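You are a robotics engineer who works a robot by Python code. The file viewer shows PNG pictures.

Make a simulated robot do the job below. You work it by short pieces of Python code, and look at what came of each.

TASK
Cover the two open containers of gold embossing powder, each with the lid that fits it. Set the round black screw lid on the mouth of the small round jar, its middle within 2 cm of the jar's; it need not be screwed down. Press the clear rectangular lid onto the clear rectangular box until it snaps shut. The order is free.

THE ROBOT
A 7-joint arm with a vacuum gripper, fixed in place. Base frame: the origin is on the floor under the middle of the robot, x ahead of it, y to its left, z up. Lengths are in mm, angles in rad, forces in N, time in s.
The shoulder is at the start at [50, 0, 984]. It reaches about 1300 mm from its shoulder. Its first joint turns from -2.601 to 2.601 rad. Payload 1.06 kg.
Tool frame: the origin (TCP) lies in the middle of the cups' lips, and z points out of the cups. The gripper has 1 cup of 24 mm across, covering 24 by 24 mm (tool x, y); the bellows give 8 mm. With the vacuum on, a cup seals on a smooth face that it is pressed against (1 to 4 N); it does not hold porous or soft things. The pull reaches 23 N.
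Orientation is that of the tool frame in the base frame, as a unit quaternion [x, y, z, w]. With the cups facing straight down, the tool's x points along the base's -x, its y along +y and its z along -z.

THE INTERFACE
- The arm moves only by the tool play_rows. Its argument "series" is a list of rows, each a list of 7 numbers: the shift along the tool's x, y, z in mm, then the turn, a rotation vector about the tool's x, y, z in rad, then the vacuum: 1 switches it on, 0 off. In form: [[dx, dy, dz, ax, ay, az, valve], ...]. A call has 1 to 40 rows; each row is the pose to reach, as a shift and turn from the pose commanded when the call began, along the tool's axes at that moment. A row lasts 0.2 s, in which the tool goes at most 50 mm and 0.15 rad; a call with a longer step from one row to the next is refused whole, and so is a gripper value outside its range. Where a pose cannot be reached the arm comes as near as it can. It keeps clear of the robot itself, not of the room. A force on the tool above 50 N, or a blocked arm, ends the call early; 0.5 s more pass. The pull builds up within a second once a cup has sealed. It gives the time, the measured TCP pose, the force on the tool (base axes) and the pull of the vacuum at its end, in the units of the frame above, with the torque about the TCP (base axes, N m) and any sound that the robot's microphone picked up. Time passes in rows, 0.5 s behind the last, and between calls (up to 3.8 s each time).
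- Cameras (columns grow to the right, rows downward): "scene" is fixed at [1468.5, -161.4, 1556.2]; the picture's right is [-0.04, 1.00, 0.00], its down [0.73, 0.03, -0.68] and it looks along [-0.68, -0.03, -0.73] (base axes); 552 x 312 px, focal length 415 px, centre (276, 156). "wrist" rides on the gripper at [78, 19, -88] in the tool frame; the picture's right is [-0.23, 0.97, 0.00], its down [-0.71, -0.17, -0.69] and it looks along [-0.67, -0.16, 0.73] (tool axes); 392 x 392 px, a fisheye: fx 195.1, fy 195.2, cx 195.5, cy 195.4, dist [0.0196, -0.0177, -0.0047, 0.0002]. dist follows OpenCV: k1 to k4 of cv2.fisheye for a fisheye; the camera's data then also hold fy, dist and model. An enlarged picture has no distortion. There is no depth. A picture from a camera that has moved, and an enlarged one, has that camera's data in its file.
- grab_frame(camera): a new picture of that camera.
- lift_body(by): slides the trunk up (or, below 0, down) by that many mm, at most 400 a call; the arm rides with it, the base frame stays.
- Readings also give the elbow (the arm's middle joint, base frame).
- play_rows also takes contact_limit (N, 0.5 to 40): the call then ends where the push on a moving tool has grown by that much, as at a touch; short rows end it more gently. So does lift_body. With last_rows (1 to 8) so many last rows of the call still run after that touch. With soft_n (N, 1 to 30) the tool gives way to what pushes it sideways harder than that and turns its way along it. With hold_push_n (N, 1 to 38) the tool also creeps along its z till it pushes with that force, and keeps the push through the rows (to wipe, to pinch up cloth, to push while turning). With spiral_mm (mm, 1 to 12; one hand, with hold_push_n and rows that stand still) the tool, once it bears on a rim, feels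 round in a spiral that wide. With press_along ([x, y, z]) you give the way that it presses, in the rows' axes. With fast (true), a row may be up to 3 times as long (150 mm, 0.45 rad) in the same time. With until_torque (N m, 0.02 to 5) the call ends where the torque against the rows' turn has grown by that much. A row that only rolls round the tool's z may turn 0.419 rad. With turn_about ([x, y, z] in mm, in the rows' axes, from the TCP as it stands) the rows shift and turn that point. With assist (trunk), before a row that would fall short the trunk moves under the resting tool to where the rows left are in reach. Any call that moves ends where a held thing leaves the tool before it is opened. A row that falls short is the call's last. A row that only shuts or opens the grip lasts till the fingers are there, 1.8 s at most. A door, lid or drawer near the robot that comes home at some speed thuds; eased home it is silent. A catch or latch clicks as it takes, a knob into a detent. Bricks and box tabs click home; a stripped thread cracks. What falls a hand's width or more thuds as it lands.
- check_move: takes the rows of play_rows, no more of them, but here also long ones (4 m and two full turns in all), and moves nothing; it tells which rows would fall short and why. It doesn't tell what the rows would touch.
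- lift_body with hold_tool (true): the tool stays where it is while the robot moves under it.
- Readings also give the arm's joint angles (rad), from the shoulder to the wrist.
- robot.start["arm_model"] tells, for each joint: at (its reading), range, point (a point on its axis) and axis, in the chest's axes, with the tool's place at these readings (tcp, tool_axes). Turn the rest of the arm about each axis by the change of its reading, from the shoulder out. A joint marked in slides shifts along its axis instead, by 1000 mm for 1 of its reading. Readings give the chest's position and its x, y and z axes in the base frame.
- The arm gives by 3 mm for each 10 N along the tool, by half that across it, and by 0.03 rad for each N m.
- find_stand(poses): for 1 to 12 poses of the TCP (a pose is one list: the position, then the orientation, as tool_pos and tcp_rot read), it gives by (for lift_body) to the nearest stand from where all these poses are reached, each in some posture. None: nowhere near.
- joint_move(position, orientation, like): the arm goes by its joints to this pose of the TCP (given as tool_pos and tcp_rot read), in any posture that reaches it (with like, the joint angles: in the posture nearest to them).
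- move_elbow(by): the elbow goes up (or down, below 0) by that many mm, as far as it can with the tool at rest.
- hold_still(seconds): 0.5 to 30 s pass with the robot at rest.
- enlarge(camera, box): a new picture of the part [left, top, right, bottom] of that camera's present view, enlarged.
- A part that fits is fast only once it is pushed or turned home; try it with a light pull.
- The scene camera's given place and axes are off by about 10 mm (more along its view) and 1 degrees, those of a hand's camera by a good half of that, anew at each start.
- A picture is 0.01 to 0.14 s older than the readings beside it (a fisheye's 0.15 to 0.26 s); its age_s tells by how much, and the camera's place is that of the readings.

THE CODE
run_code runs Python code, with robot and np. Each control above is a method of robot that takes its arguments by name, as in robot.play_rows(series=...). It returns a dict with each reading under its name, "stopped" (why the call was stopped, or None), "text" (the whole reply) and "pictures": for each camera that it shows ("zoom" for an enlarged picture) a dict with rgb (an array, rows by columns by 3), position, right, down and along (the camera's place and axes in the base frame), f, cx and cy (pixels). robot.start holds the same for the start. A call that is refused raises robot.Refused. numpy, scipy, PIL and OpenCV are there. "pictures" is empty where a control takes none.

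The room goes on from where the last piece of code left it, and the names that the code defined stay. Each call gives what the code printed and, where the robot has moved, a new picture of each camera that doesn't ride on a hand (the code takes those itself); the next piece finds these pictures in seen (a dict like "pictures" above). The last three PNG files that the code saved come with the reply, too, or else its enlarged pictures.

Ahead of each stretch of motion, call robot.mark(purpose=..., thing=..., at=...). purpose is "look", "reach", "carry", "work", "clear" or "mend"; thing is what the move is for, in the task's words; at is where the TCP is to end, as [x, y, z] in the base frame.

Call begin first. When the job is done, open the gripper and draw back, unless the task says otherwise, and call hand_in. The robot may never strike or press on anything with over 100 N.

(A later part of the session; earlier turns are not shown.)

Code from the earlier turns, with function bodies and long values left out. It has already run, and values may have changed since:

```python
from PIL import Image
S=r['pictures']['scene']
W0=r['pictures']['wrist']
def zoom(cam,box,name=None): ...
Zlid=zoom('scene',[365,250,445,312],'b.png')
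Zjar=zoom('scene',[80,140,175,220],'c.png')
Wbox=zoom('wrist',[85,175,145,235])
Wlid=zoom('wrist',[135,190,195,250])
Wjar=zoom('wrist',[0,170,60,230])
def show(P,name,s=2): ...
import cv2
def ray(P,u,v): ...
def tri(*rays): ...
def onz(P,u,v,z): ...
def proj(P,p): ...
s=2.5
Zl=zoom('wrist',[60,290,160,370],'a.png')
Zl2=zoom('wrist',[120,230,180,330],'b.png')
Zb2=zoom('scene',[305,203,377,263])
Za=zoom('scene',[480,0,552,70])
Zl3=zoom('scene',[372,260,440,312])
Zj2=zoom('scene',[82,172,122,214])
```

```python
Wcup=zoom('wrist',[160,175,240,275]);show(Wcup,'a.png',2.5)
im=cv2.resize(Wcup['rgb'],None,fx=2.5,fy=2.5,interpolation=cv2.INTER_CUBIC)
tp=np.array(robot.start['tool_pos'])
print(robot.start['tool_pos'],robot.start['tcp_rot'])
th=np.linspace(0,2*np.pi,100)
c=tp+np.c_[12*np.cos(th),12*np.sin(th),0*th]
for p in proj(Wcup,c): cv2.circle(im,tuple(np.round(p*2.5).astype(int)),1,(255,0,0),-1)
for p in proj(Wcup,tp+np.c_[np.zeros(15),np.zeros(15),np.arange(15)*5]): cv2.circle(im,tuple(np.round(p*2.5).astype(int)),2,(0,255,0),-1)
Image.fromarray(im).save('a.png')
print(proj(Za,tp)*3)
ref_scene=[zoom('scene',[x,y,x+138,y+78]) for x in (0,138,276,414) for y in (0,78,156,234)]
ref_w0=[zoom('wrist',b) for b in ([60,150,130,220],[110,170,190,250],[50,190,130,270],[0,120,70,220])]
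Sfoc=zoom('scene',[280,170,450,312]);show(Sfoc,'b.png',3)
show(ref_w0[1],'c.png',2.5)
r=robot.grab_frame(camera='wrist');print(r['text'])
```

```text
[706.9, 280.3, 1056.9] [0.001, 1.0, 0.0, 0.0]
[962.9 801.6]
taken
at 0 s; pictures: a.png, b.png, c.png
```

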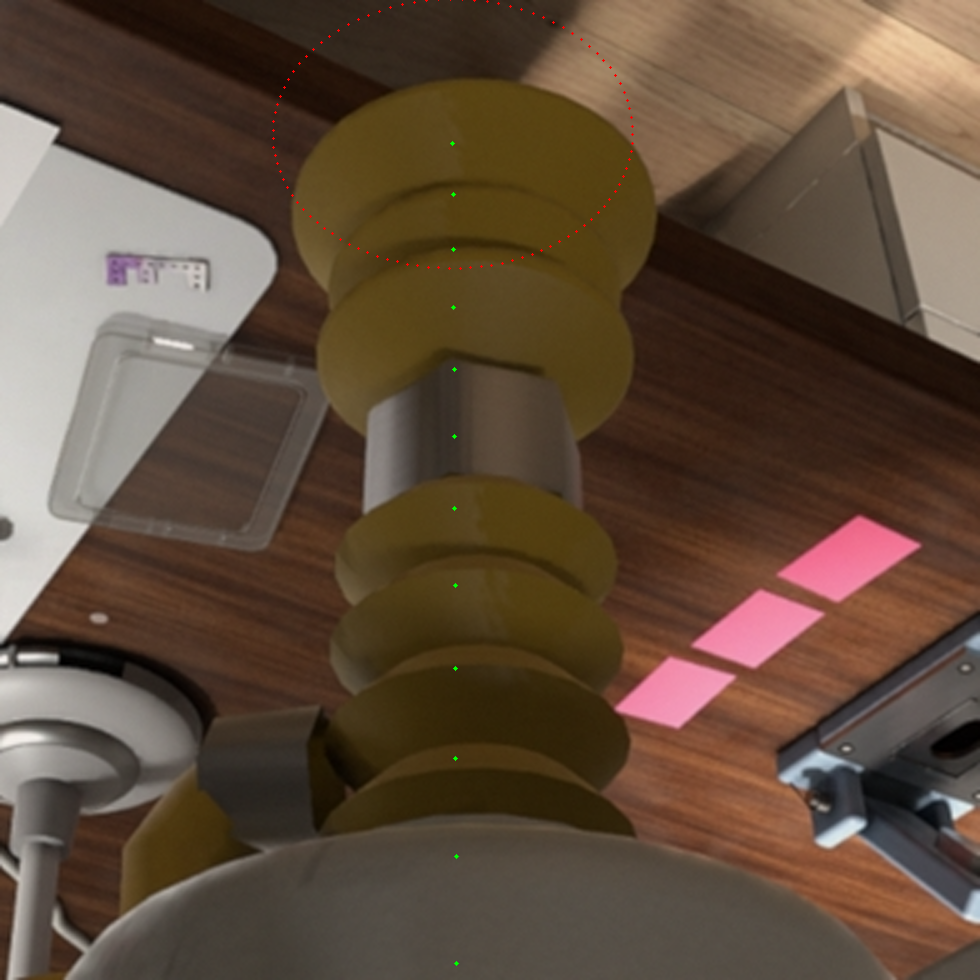

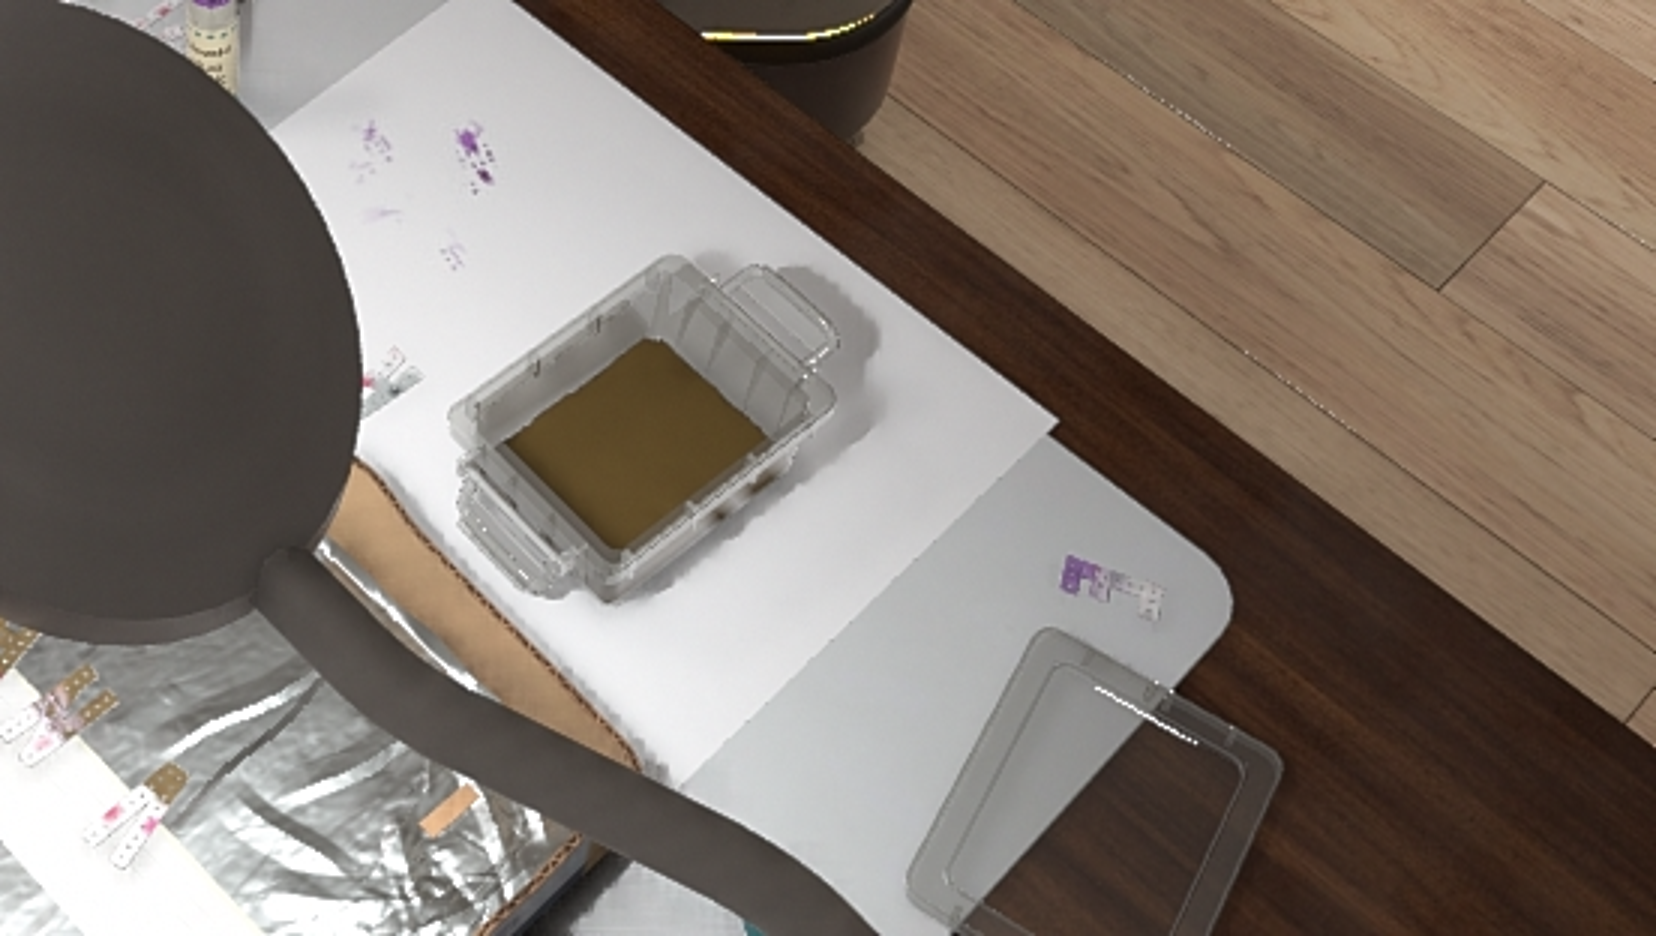

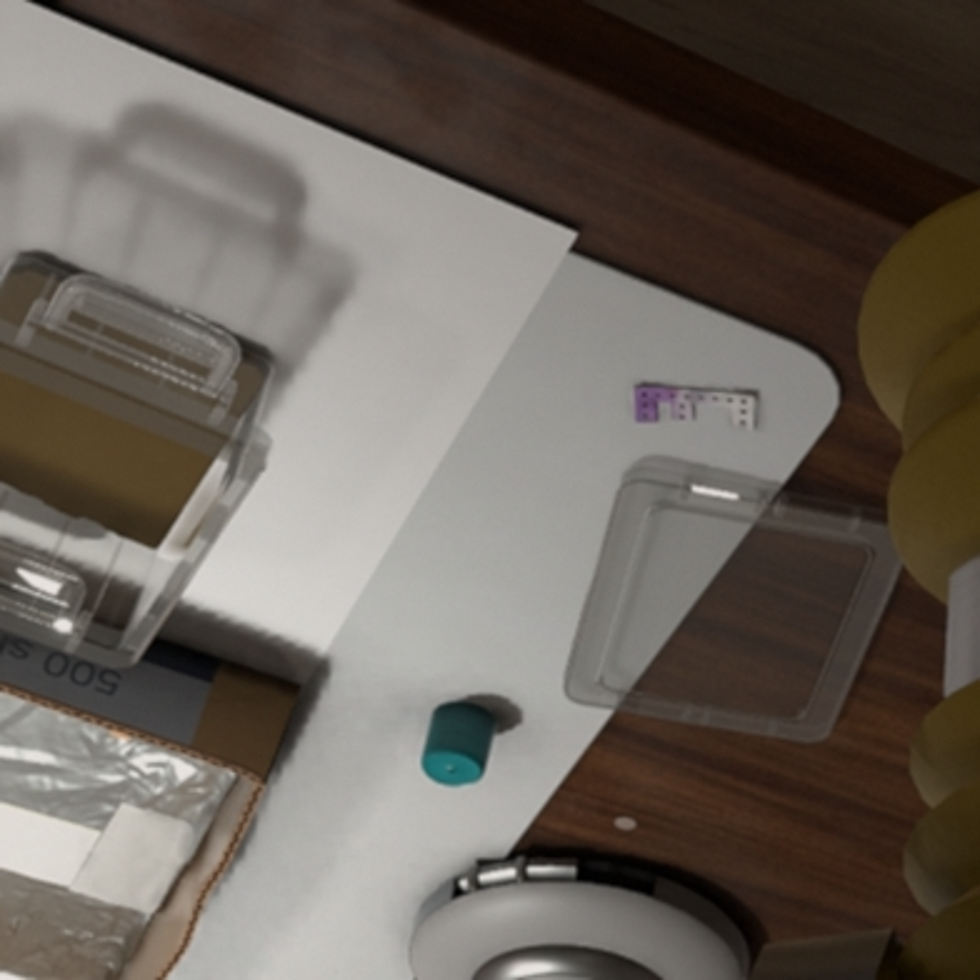

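```python
from scipy.spatial.transform import Rotation as Rot
def Rdown(psi): return Rot.from_euler('z',psi).as_matrix()@np.diag([-1.,1,-1])
state={'p':np.array(robot.start['tool_pos']),'R':Rot.from_quat(robot.start['tcp_rot']).as_matrix(),'r':robot.start}
def upd(r):
    state['p']=np.array(r['tool_pos']);state['R']=Rot.from_quat(r['tcp_rot']).as_matrix();state['r']=r;return r
def bez(pts,t):
    pts=[np.array(p,float) for p in pts]
    while len(pts)>1: pts=[(1-t)*a+t*b for a,b in zip(pts[:-1],pts[1:])]
    return pts[0]
def path_rows(ctrl,R1,valve,vmax=42,nmin=3,rot_end=1.0,rot_start=0.0):
    p0,R0=state['p'],state['R']
    pts=[p0]+list(ctrl)
    T=np.linspace(0,1,400);C=np.array([bez(pts,t) for t in T]);L=np.r_[0,np.cumsum(np.linalg.norm(np.diff(C,axis=0),axis=1))]
    rv=Rot.from_matrix(R0.T@R1).as_rotvec() if R1 is not None else np.zeros(3)
    n=int(max(nmin,np.ceil(1.5*L[-1]/vmax),np.ceil(1.5*np.linalg.norm(rv)/(rot_end-rot_start)/0.12)))
    rows=[]
    for i in range(1,n+1):
        u=i/n;q=3*u*u-2*u**3
        p=np.array([np.interp(q*L[-1],L,C[:,k]) for k in range(3)])
        rows.append([*map(float,R0.T@(p-p0)),*map(float,rv*np.clip((q-rot_start)/(rot_end-rot_start),0,1)),valve])
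    return rows
psi1=np.radians(-17.6)
tgt=[1089,94,810]
rows=path_rows([[950,160,960],[1089,94,900],tgt],Rdown(psi1),0)
print(len(rows));print(robot.check_move(series=rows)['text'])
print(robot.find_stand(poses=[[1089,94,745,*Rot.from_matrix(Rdown(psi1)).as_quat()],[968,-45,775,*Rot.from_matrix(Rdown(-0.6)).as_quat()],[760,-505,745,*Rot.from_matrix(Rdown(-0.6)).as_quat()],[879,-595,790,*Rot.from_matrix(Rdown(-0.6)).as_quat()]])['text'])
```

```text
19
every row is in reach
by: None
at 0 s; pictures: scene
```

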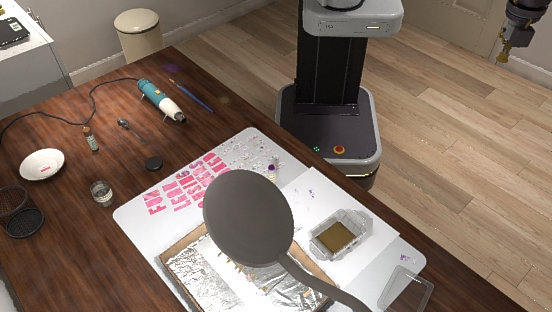

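```python
def pose(p,psi): return [*map(float,p),*map(float,Rot.from_matrix(Rdown(psi)).as_quat())]
def one_row(p,R1,valve=0):
    return [*map(float,state['R'].T@(np.array(p)-state['p'])),*map(float,Rot.from_matrix(state['R'].T@R1).as_rotvec()),valve]
for p,ps in [([1089,94,745],psi1),([968,-45,770],-0.6),([760,-505,745],-0.6),([879,-595,790],-0.6),([879,-595,860],-0.6)]:
    print(p,robot.find_stand(poses=[pose(p,ps)])['text'],'|',robot.check_move(series=[one_row(p,Rdown(ps))])['text'])
```

```text
[1089, 94, 745] by: None | every row is in reach
[968, -45, 770] by: 0.0 | every row is in reach
[760, -505, 745] by: 0.0 | every row is in reach
[879, -595, 790] by: 0.0 | every row is in reach
[879, -595, 860] by: 0.0 | every row is in reach
at 0 s; pictures: scene
```

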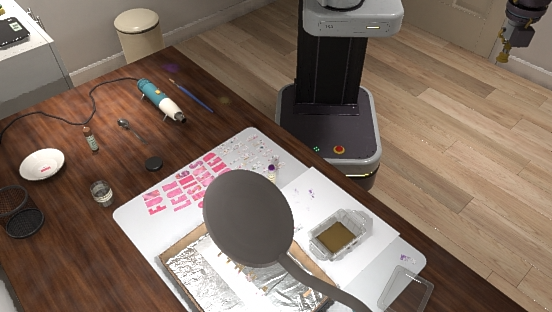

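```python
robot.mark(purpose='reach',thing='clear rectangular lid',at=tgt)
r=upd(robot.play_rows(series=rows));print(r['text'])
st1=dict(state)
W1=robot.grab_frame(camera='wrist')['pictures']['wrist'];show(W1,'a.png',3)
print({k:v for k,v in W1.items() if k!='rgb'})
```

```text
clock: 4.2
tool_pos: [1090.1, 95.5, 811.0]
tcp_rot: [0.151, 0.989, 0.0, -0.001]
force: [0.6, 0.0, 0.4]
moment: [-0.02, 0.0, -0.01]
pull: 0.0
joint angles: [-0.091, 1.59, 0.288, 0.278, 0.0, -1.59, 0.393]
elbow: [990.2, 85.4, 1001.8]
joints allow a turn about the tool's z of: [2.618, -3.316]
trunk travel left (down, up): [-479.0, 231.0]
chest position: [-0.2, -1.5, 984.0]
chest axes: [[1.0, 0.0, -0.0001], [0.0, 1.0, -0.0001], [0.0001, 0.0001, 1.0]]
{'position': array([1021.8,  135.4,  898.7]), 'right': array([0.5, 0.9, 0. ]), 'down': array([ 0.6, -0.4,  0.7]), 'along': array([ 0.6, -0.4, -0.7]), 'f': 195.1, 'cx': 195.5, 'cy': 195.4, 'fy': 195.2, 'dist': array([ 0., -0., -0.,  0.]), 'model': 'fisheye', 'age_s': 0.195}
at 4 s; pictures: scene, a.png
```

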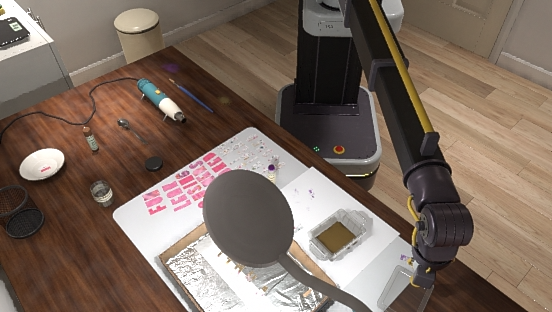

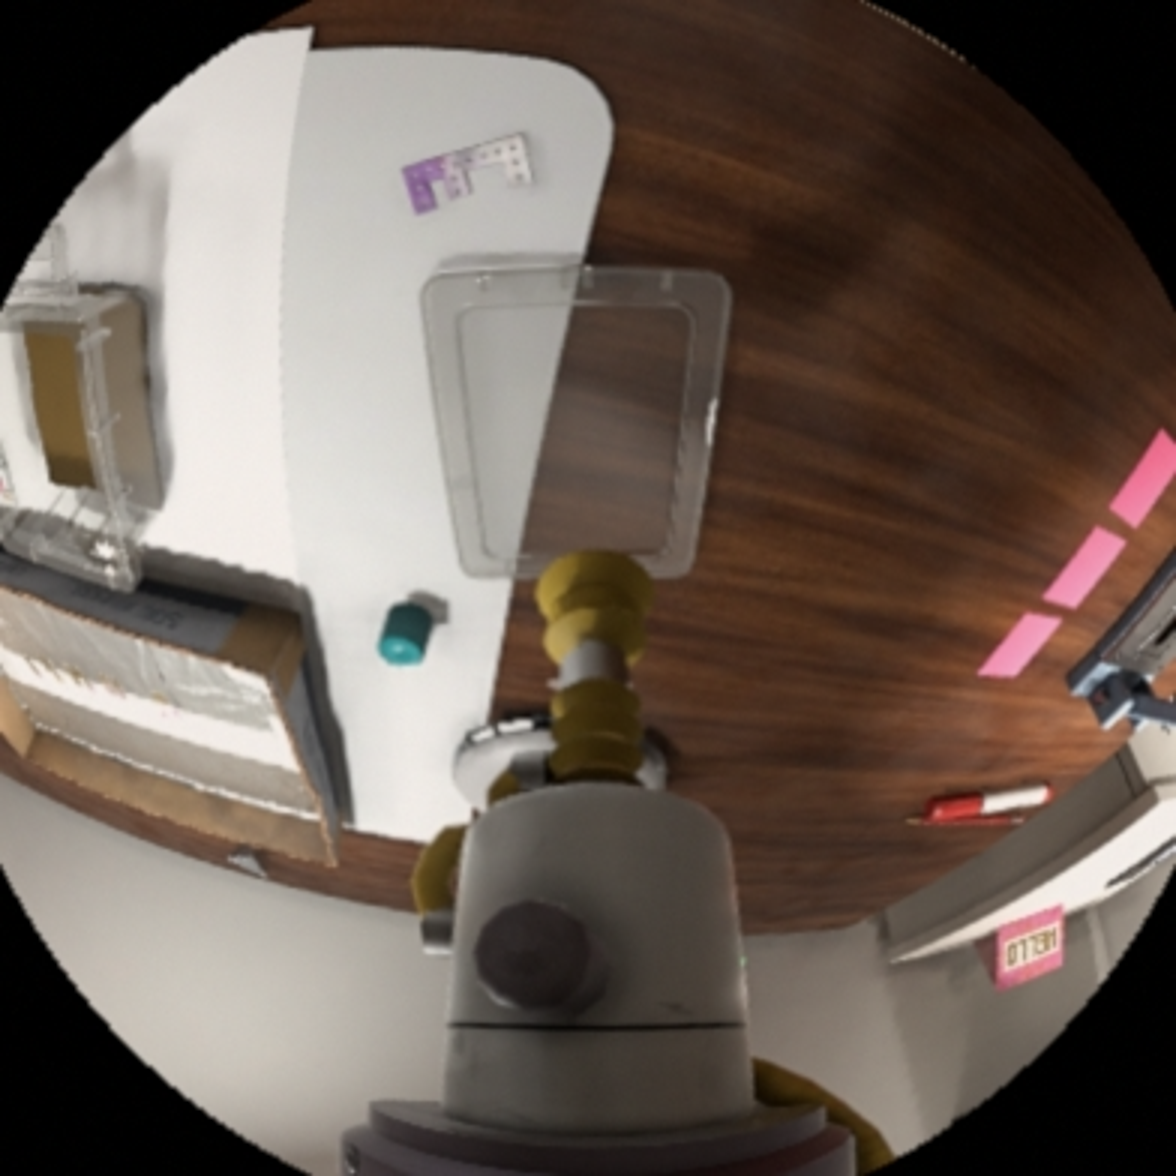

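```python
np.set_printoptions(precision=3,suppress=True)
L1=zoom('wrist',[130,78,255,203]);show(L1,'a.png',3)
E1=zoom('wrist',[125,30,185,90]);show(E1,'b.png',2.5)
B1=zoom('wrist',[0,90,70,200]);show(B1,'c.png',2.5)
P1=zoom('wrist',[320,140,392,230])
C1=zoom('wrist',[90,0,125,35])
T1=zoom('wrist',[70,180,150,260])
cup1=zoom('wrist',[172,178,226,232])
Scup1=zoom('scene',[380,255,448,307])
print({k:v for k,v in L1.items() if k!='rgb'})
```

```text
{'position': array([1021.8,  135.4,  898.7]), 'right': array([0.513, 0.858, 0.001]), 'down': array([ 0.625, -0.375,  0.684]), 'along': array([ 0.588, -0.35 , -0.729]), 'f': 517.2, 'cx': 206.0, 'cy': 370.0, 'age_s': 0.195}
at 4 s; pictures: a.png, b.png, c.png
```

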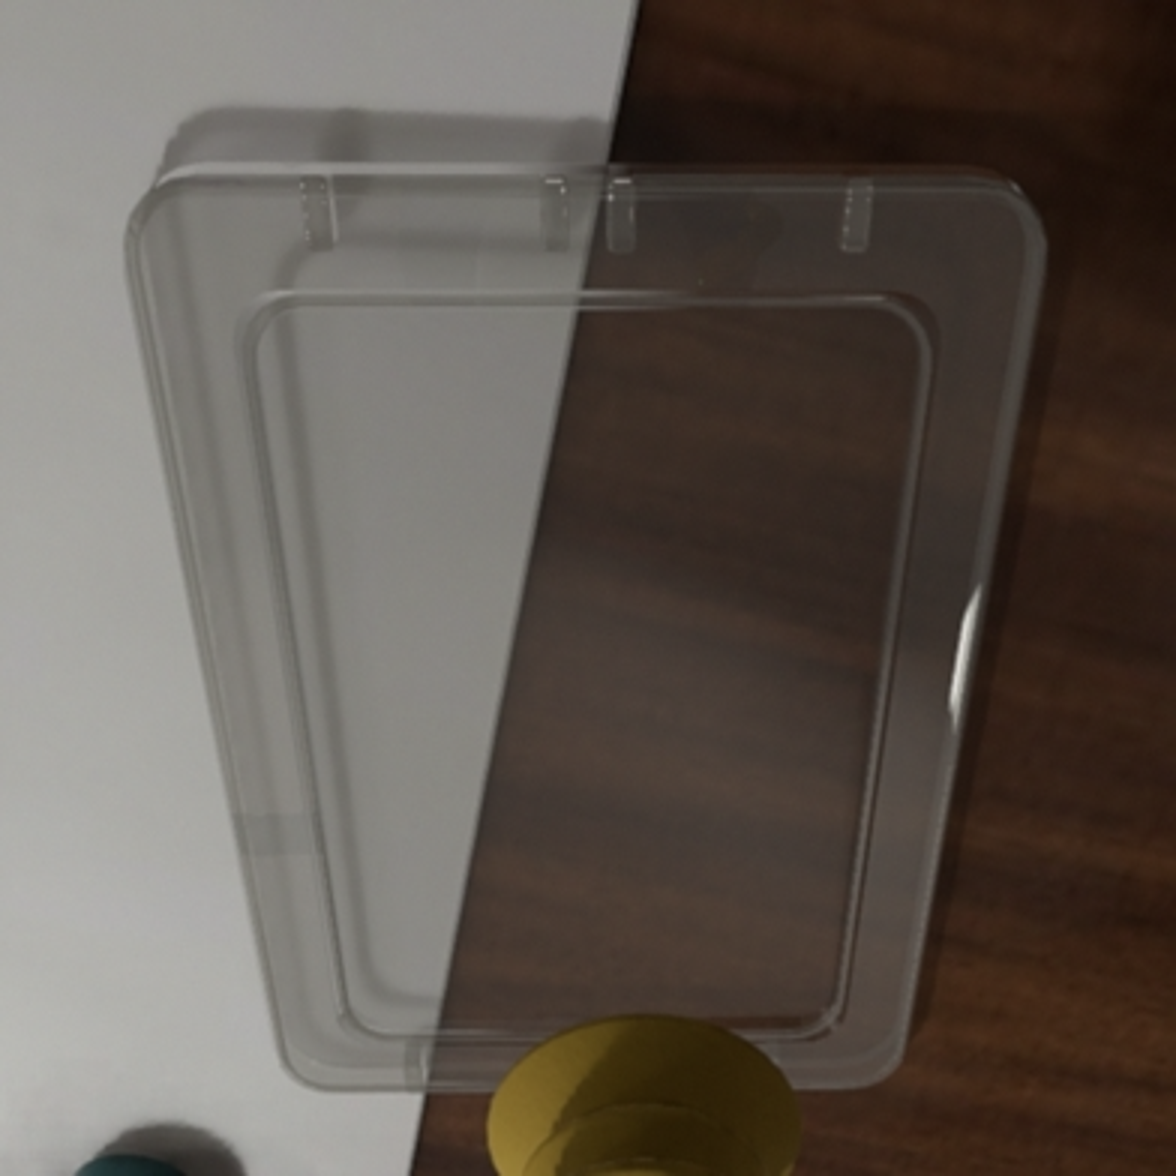

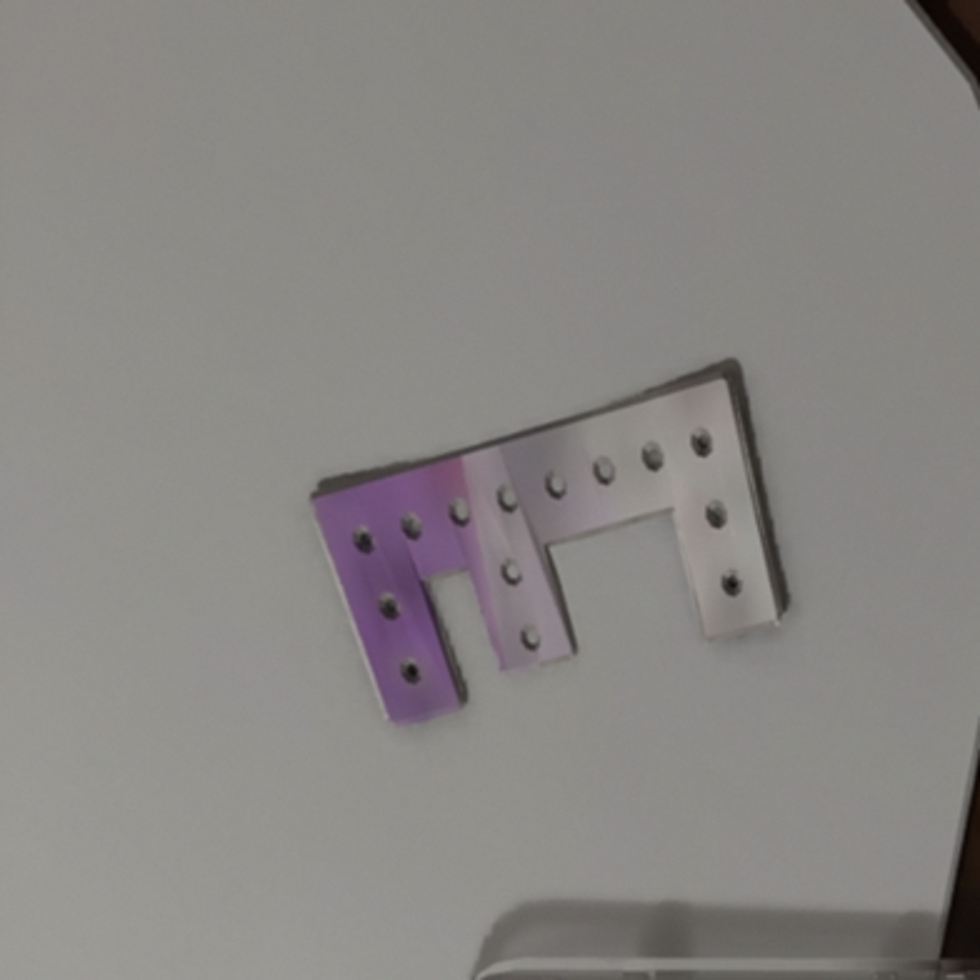

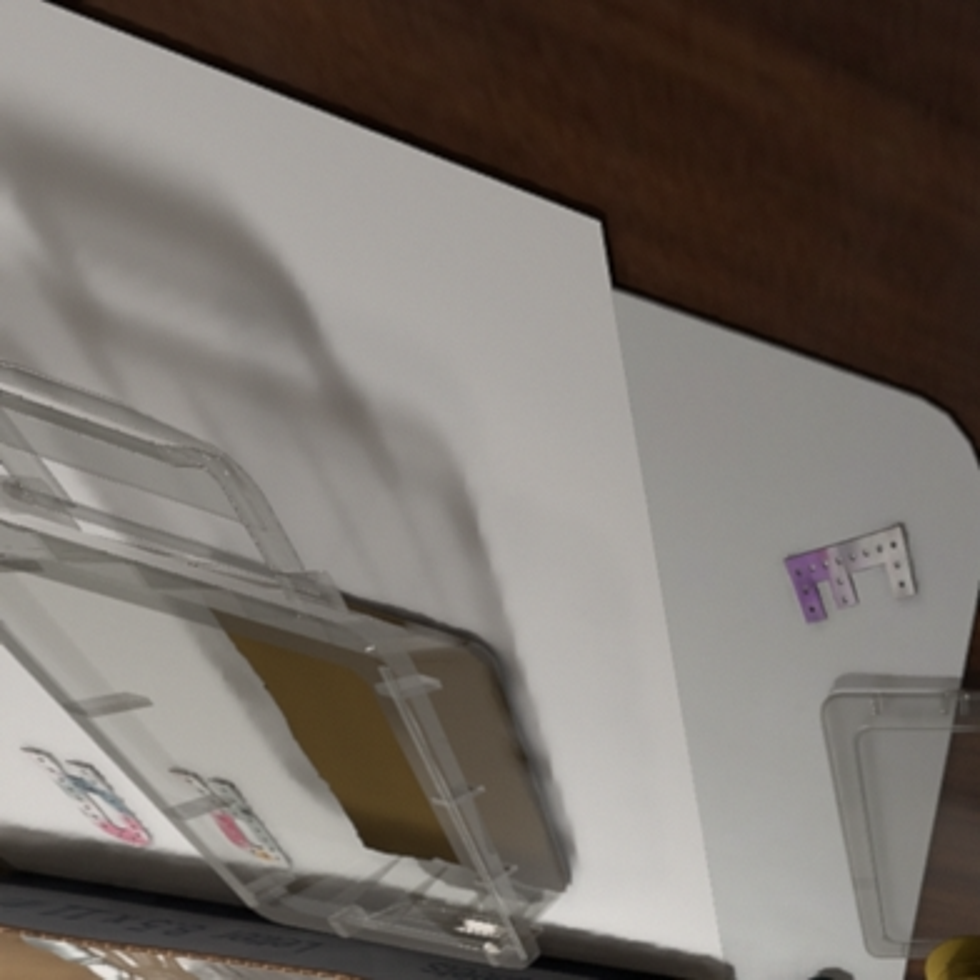

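```python
show(P1,'a.png',2.5);show(C1,'b.png',2.5);show(T1,'c.png',2.5)
```

```text
at 4 s; pictures: a.png, b.png, c.png
```

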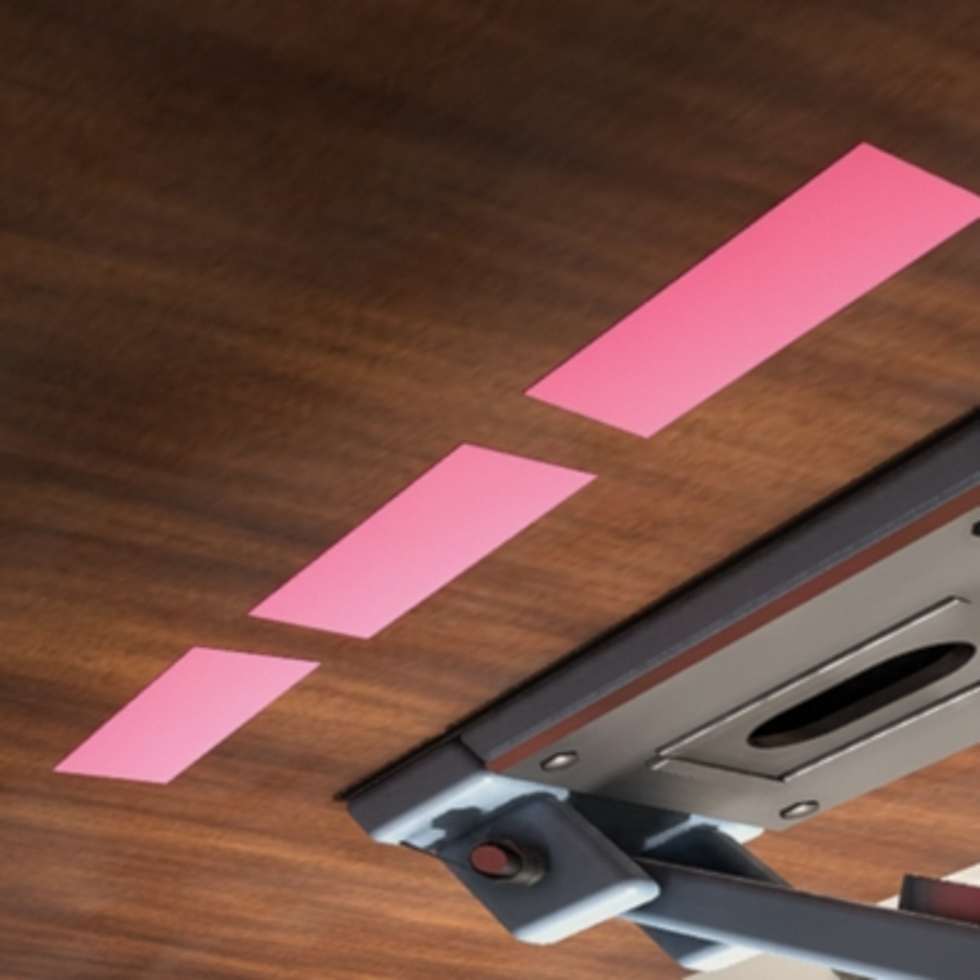

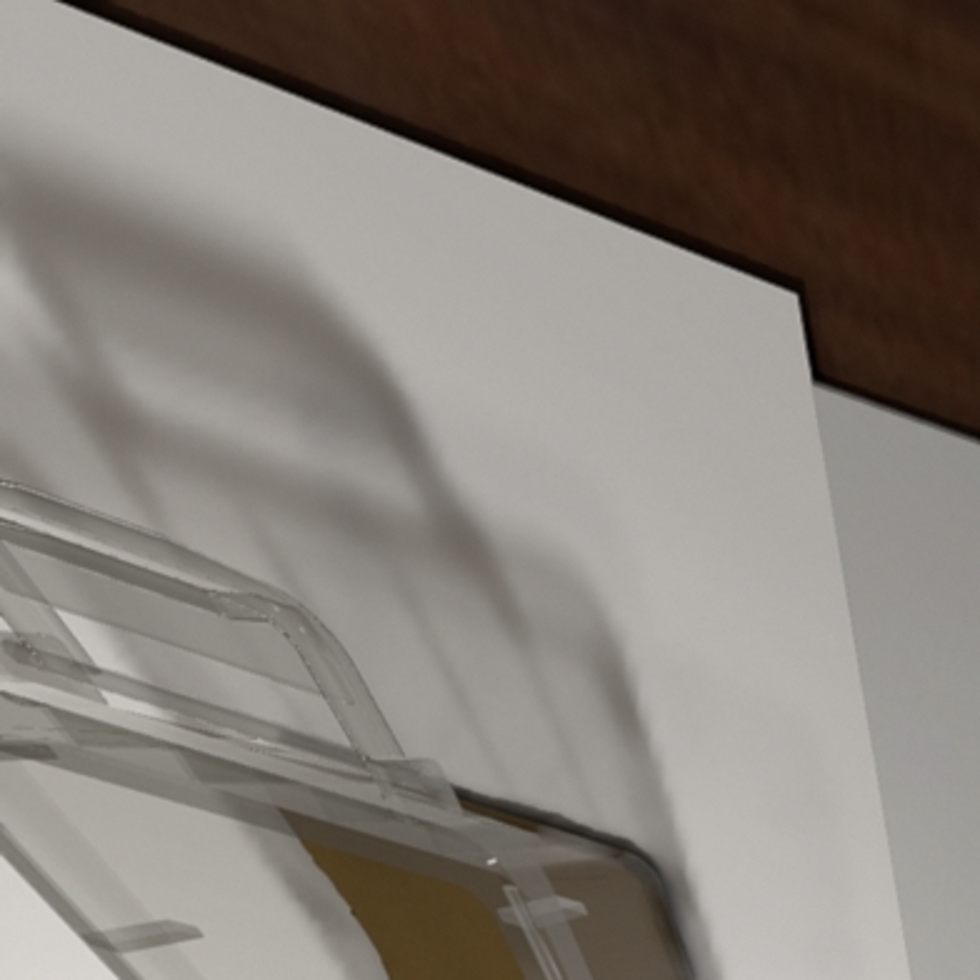

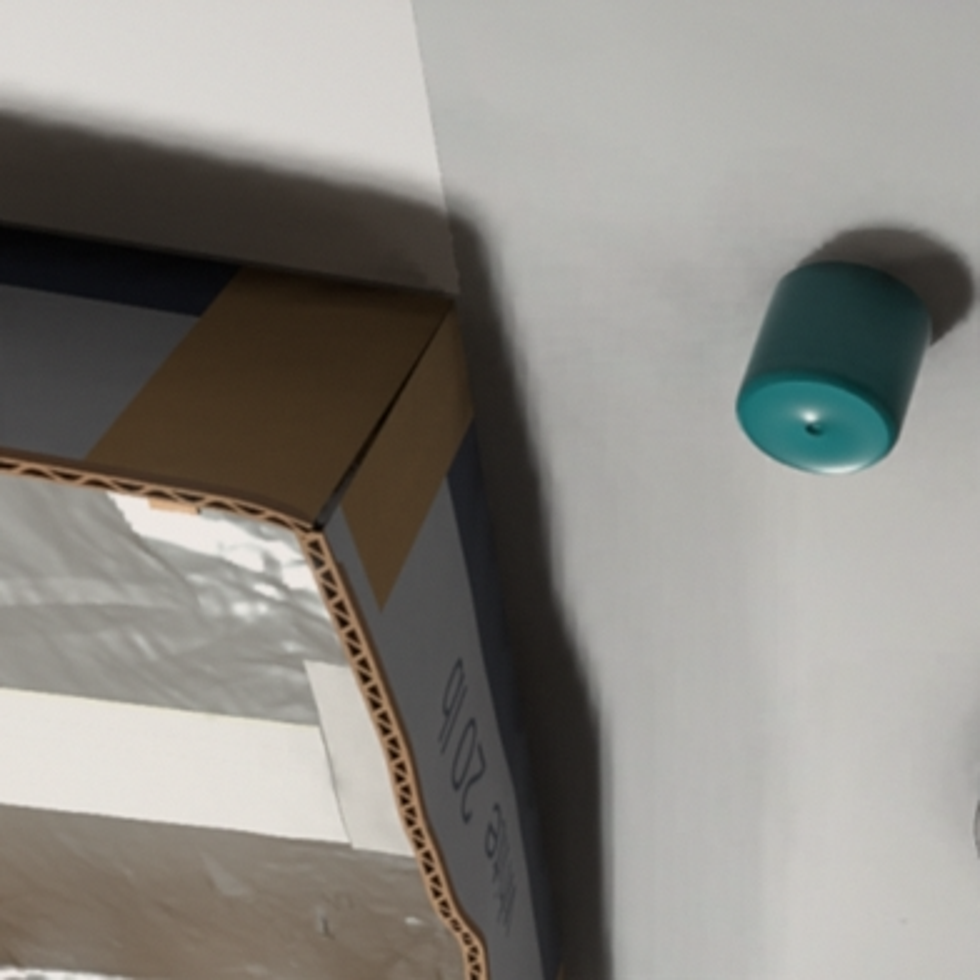

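```python
show(cup1,'a.png',2.5);show(Scup1,'b.png',3)
```

```text
at 4 s; pictures: a.png, b.png
```

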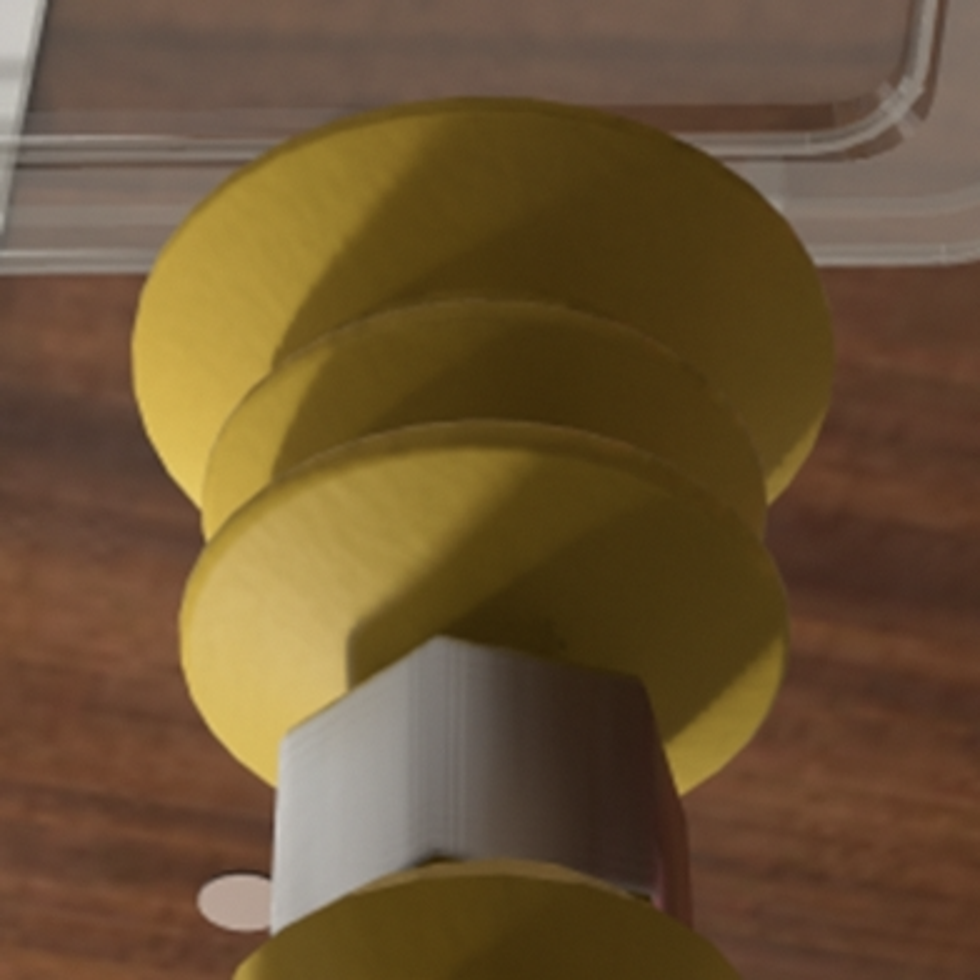

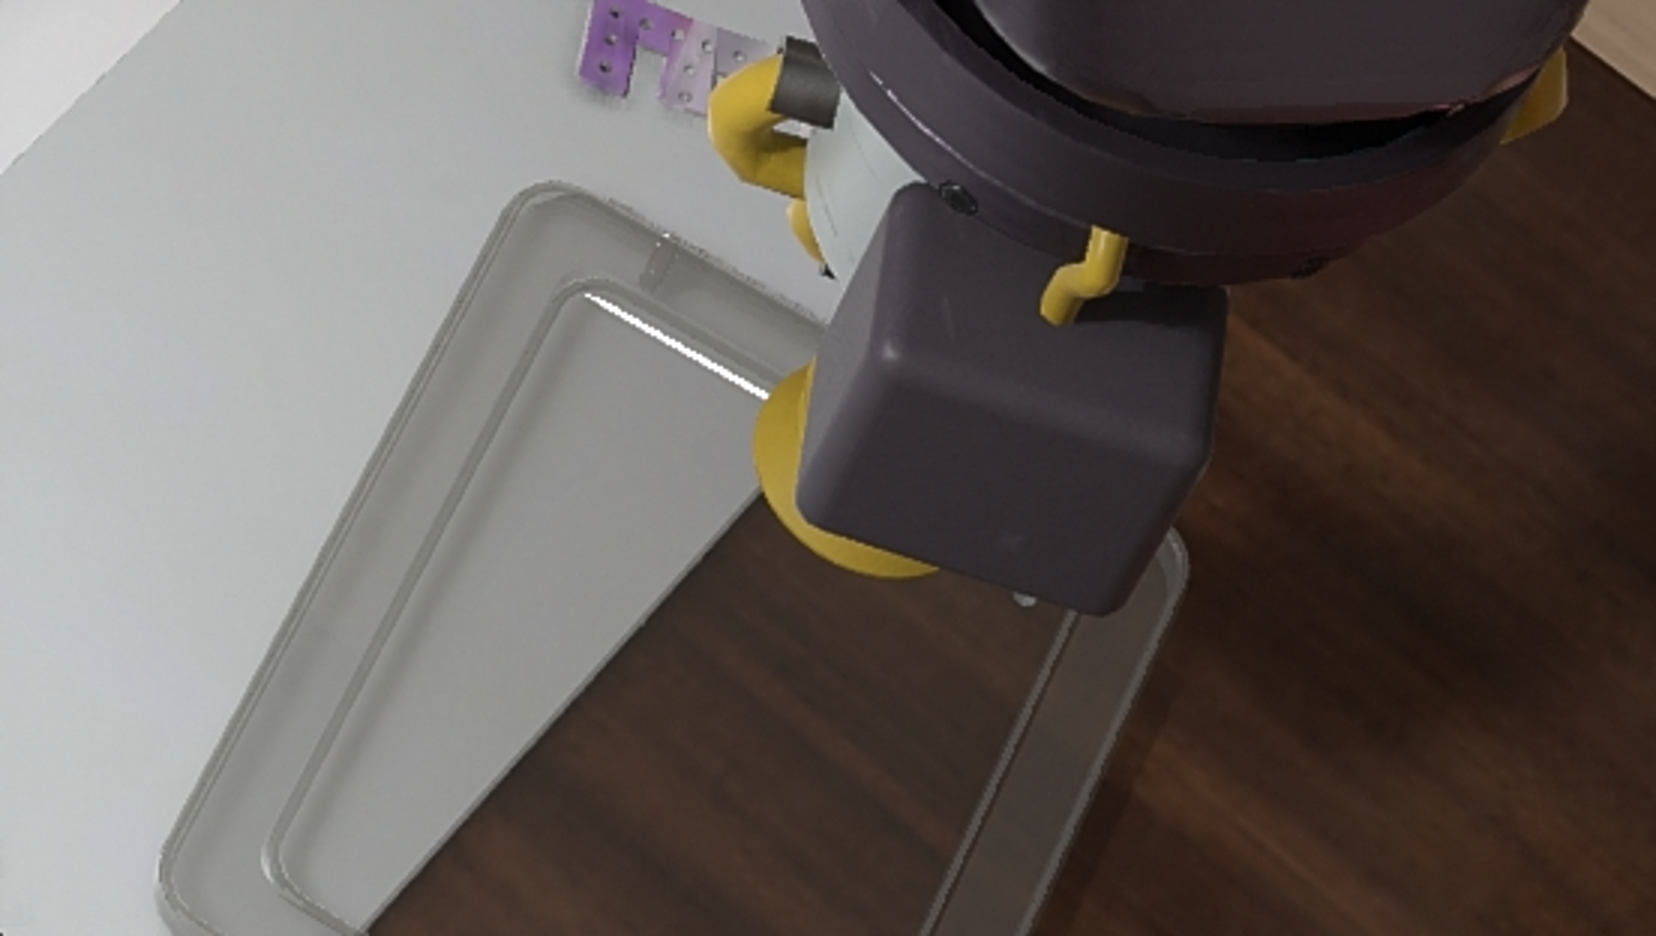

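```python
from scipy.optimize import least_squares
def Rc(P):
    M=np.c_[P['right'],P['down'],P['along']];U,_,V=np.linalg.svd(M);return U@V
stations={0:dict(P=W0,p=np.array(robot.start['tool_pos']),R=Rot.from_quat(robot.start['tcp_rot']).as_matrix()),
          1:dict(P=W1,p=st1['p'],R=st1['R'])}
for k,v in stations.items(): print(v['R'].T@(v['P']['position']-v['p']),'\n',v['R'].T@Rc(v['P']))
obs=[]
def ob(name,st,P,u,v,sc,sig=2.0): obs.append((name,st,P,u/sc,v/sc,sig/sc))
A=[(860,516),(838,601),(778,576),(762,590),(824,614),(753,668),(692,646),(673,657),(737,677),(679,728),(615,710)]
B=[(864,142),(648,438),(525,394),(464,444),(598,476),(368,639),(248,615),(194,647),(321,662),(167,784),(53,771)]
for i,(a,b) in enumerate(zip(A,B)): ob(f'pink{i}',0,Wcup,*a,2.5);ob(f'pink{i}',1,P1,*b,2.5)
ob('paper',0,ref_w0[1],578,235,2.5);ob('paper',1,C1,798,294,2.5);ob('paper',1,B1,600,222,2.5);ob('paper','s',Sfoc,1058,422,3)
ob('teal',0,Wlid,168,726,2.5);ob('teal',1,T1,813,429,2.5)
for i,(a,b) in enumerate(zip([(437,206),(437,234),(574,215),(574,244)],[(363,539),(410,671),(701,442),(731,582)])):
    ob(f'E{i}',0,Wlid,*a,2.5);ob(f'E{i}',1,E1,*b,2.5)
ob('E0','s',Scup1,614,13,3);ob('E1','s',Scup1,605,67,3);ob('E3','s',Zl3,965,50,3)
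ob('dot',0,Wlid,410,800,2.5);ob('dot',1,cup1,247,902,2.5,4)
ob('R1',0,Wbox,166,405,2.5,3);ob('R1','s',Zb2,245,377,3,3)
ob('F','s',Zjar,365,293,1,1);ob('F',0,Wjar,628,566,2.5)
ob('rib1',1,L1,320,246,3,4);ob('rib1','s',Zl3,793,192,3,4)
ob('rib4',1,L1,854,247,3,4);ob('rib4','s',Zl3,1183,412,3,4)
# cup outlines
def cup_outline(P,c,angs,r0,r1):
    from scipy.ndimage import map_coordinates
    im=P['rgb'].astype(float);f=(im[...,1]-im[...,2])/(im.sum(2)+10)
    out=[]
    for a in np.radians(angs):
        rr=np.arange(r0,r1,0.25);x=c[0]+rr*np.cos(a);y=c[1]+rr*np.sin(a)
        g=map_coordinates(f,[y-.5,x-.5],order=1)
        from scipy.ndimage import gaussian_filter1d
        d=gaussian_filter1d(g,4,order=1);i=np.argmin(d);out.append((x[i],y[i]))
    return np.array(out)
cw=cup_outline(cup1,(483/2.5,350/2.5),np.arange(155,386,10),90,150)
print(cw*2.5)
cs0=np.array([(903,783),(915,808),(950,831),(1005,842),(1050,836),(1073,812),(920,759)])/3
cs1=np.array([(753,445),(762,490),(795,540),(840,568),(890,578),(925,574),(768,398),(795,372)])/3
cupobs=[(1,1,cup1,cw,0.6),(0,'s',Za,cs0,0.8),(1,'s',Scup1,cs1,0.8)]
c_nom=np.array([78,19,-88.]);Rn=Rot.from_matrix([v['R'].T@Rc(v['P']) for v in stations.values()]).mean().as_matrix()
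def rv(x): return Rot.from_rotvec(x).as_matrix()
def unpack(x,keys,names):
    cams={'s':(S['position']+x[6:9],Rc(S)@rv(x[9:12]))};tools={}
    for i,k in enumerate(keys):
        v=stations[k];Rt=Rot.from_matrix([Rc(v['P'])@Rn.T,v['R']]).mean().as_matrix();pt=(v['P']['position']-Rt@c_nom+v['p'])/2
        y=x[12+6*i:18+6*i];Rt=rv(y[3:])@Rt;pt=pt+y[:3];tools[k]=(pt,Rt)
        cams[k]=(pt+Rt@(c_nom+x[:3]),Rt@Rn@rv(x[3:6]))
    o=12+6*len(keys);pts={n:x[o+3*i:o+3*i+3] for i,n in enumerate(names)}
    return cams,tools,pts
def withcam(P,c):
    Q=dict(P);Q['position']=c[0];Q['right'],Q['down'],Q['along']=c[1].T;return Q
planes=[([f'pink{i}' for i in range(11)],0.2)]
def solve():
    global cams,tools,pts,X
    keys=list(stations);names=sorted({o[0] for o in obs})
    x0=np.r_[np.zeros(12+6*len(keys)),np.concatenate([tri(*[ray(o[2],o[3],o[4]) for o in obs if o[0]==n])[0] for n in names])]
    def res(x):
        cams,tools,pts=unpack(x,keys,names)
        R=[x[:3]/5,x[3:6]/0.009,x[6:9]/12,x[9:12]/0.017]
        for i in range(len(keys)): R+=[x[12+6*i:15+6*i]/0.6,x[15+6*i:18+6*i]/0.0015]
        for n,st,P,u,v,sg in obs: R.append((proj(withcam(P,cams[st]),pts[n])-[u,v])/sg)
        for tk,ck,P,uv,sg in cupobs:
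            Q=withcam(P,cams[ck]);pt,Rt=tools[tk];e=[]
            for u,v in uv:
                o,d=ray(Q,u,v);o=Rt.T@(o-pt);d=Rt.T@d;t=-o[2]/d[2];q=o+t*d
                e.append((np.hypot(q[0],q[1])-12)/max(0.15,sg*t/P['f']))
            R.append(e)
        for ns,sg in planes:
            z=np.array([pts[n][2] for n in ns]);R.append((z-z.mean())/sg)
        return np.concatenate(R)
    sol=least_squares(res,x0,x_scale='jac',loss='soft_l1',f_scale=2);X=sol.x
    cams,tools,pts=unpack(X,keys,names)
    sd=np.sqrt(np.diag(np.linalg.inv(sol.jac.T@sol.jac)))
    print('cost',sol.cost,len(sol.fun),'\nwrist',X[:6],sd[:6],'\nscene',X[6:12],sd[6:12])
    for i,k in enumerate(keys): print(k,X[12+6*i:18+6*i],tools[k][0])
    for n,st,P,u,v,sg in obs:
        e=(proj(withcam(P,cams[st]),pts[n])-[u,v])/sg
        if np.abs(e).max()>2: print('big',n,st,e)
solve()
for n in pts: print(n,pts[n])
```

```text
[ 78.036  18.144 -89.8  ] 
 [[-0.233 -0.708 -0.667]
 [ 0.972 -0.17  -0.16 ]
 [ 0.    -0.686  0.728]]
[ 77.268  17.675 -87.553] 
 [[-0.234 -0.707 -0.667]
 [ 0.972 -0.171 -0.159]
 [-0.002 -0.686  0.728]]
[[178.82  491.841]
 [146.133 440.263]
 [129.974 380.886]
 [132.464 319.332]
 [155.189 262.163]
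 [189.583 213.177]
 [232.647 174.701]
 [278.381 145.381]
 [325.625 125.245]
 [371.534 110.961]
 [416.516 101.878]
 [460.884  97.216]
 [505.007  98.461]
 [549.484 101.878]
 [595.258 109.262]
 [641.45  123.709]
 [687.619 145.381]
 [733.865 174.342]
 [776.984 212.913]
 [811.415 262.002]
 [830.423 319.604]
 [832.291 380.559]
 [818.659 439.94 ]
 [786.613 491.577]]
cost 68.20714325134932 172 
wrist [ 3.687 -0.368  0.402  0.007 -0.009 -0.008] [0.515 0.325 0.426 0.003 0.003 0.006] 
scene [-7.219 14.188  4.961 -0.01  -0.015 -0.001] [4.174 5.303 5.067 0.005 0.006 0.003]
0 [ 2.672 -0.523 -0.658 -0.001 -0.001  0.001] [ 709.548  279.331 1057.141]
1 [-2.447  0.484  0.64   0.001  0.    -0.001] [1087.815   95.258  811.417]
big F 0 [-2.527  0.195]
E0 [996.45   96.694 743.872]
E1 [1003.856   94.309  744.071]
E2 [1005.012  120.974  742.787]
E3 [1012.31   118.519  743.941]
F [ 917.092 -479.551  745.674]
R1 [ 933.272 -117.737  744.641]
dot [1183.772   19.096  741.478]
paper [940.778 100.429 742.711]
pink0 [1188.391  316.417  737.492]
pink1 [1242.619  303.403  737.466]
pink10 [1301.55   203.924  737.426]
pink2 [1219.417  282.297  737.457]
pink3 [1227.647  274.912  737.437]
pink4 [1249.431  297.648  737.49 ]
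pink5 [1282.183  265.571  737.473]
pink6 [1260.547  242.894  737.438]
pink7 [1266.648  233.361  737.408]
pink8 [1286.55   257.692  737.436]
pink9 [1321.877  228.382  737.435]
rib1 [1033.064   94.428  746.916]
rib4 [1057.857  135.035  745.189]
teal [1120.113   -9.956  759.752]
at 4 s; pictures: none, as the robot has not moved
```

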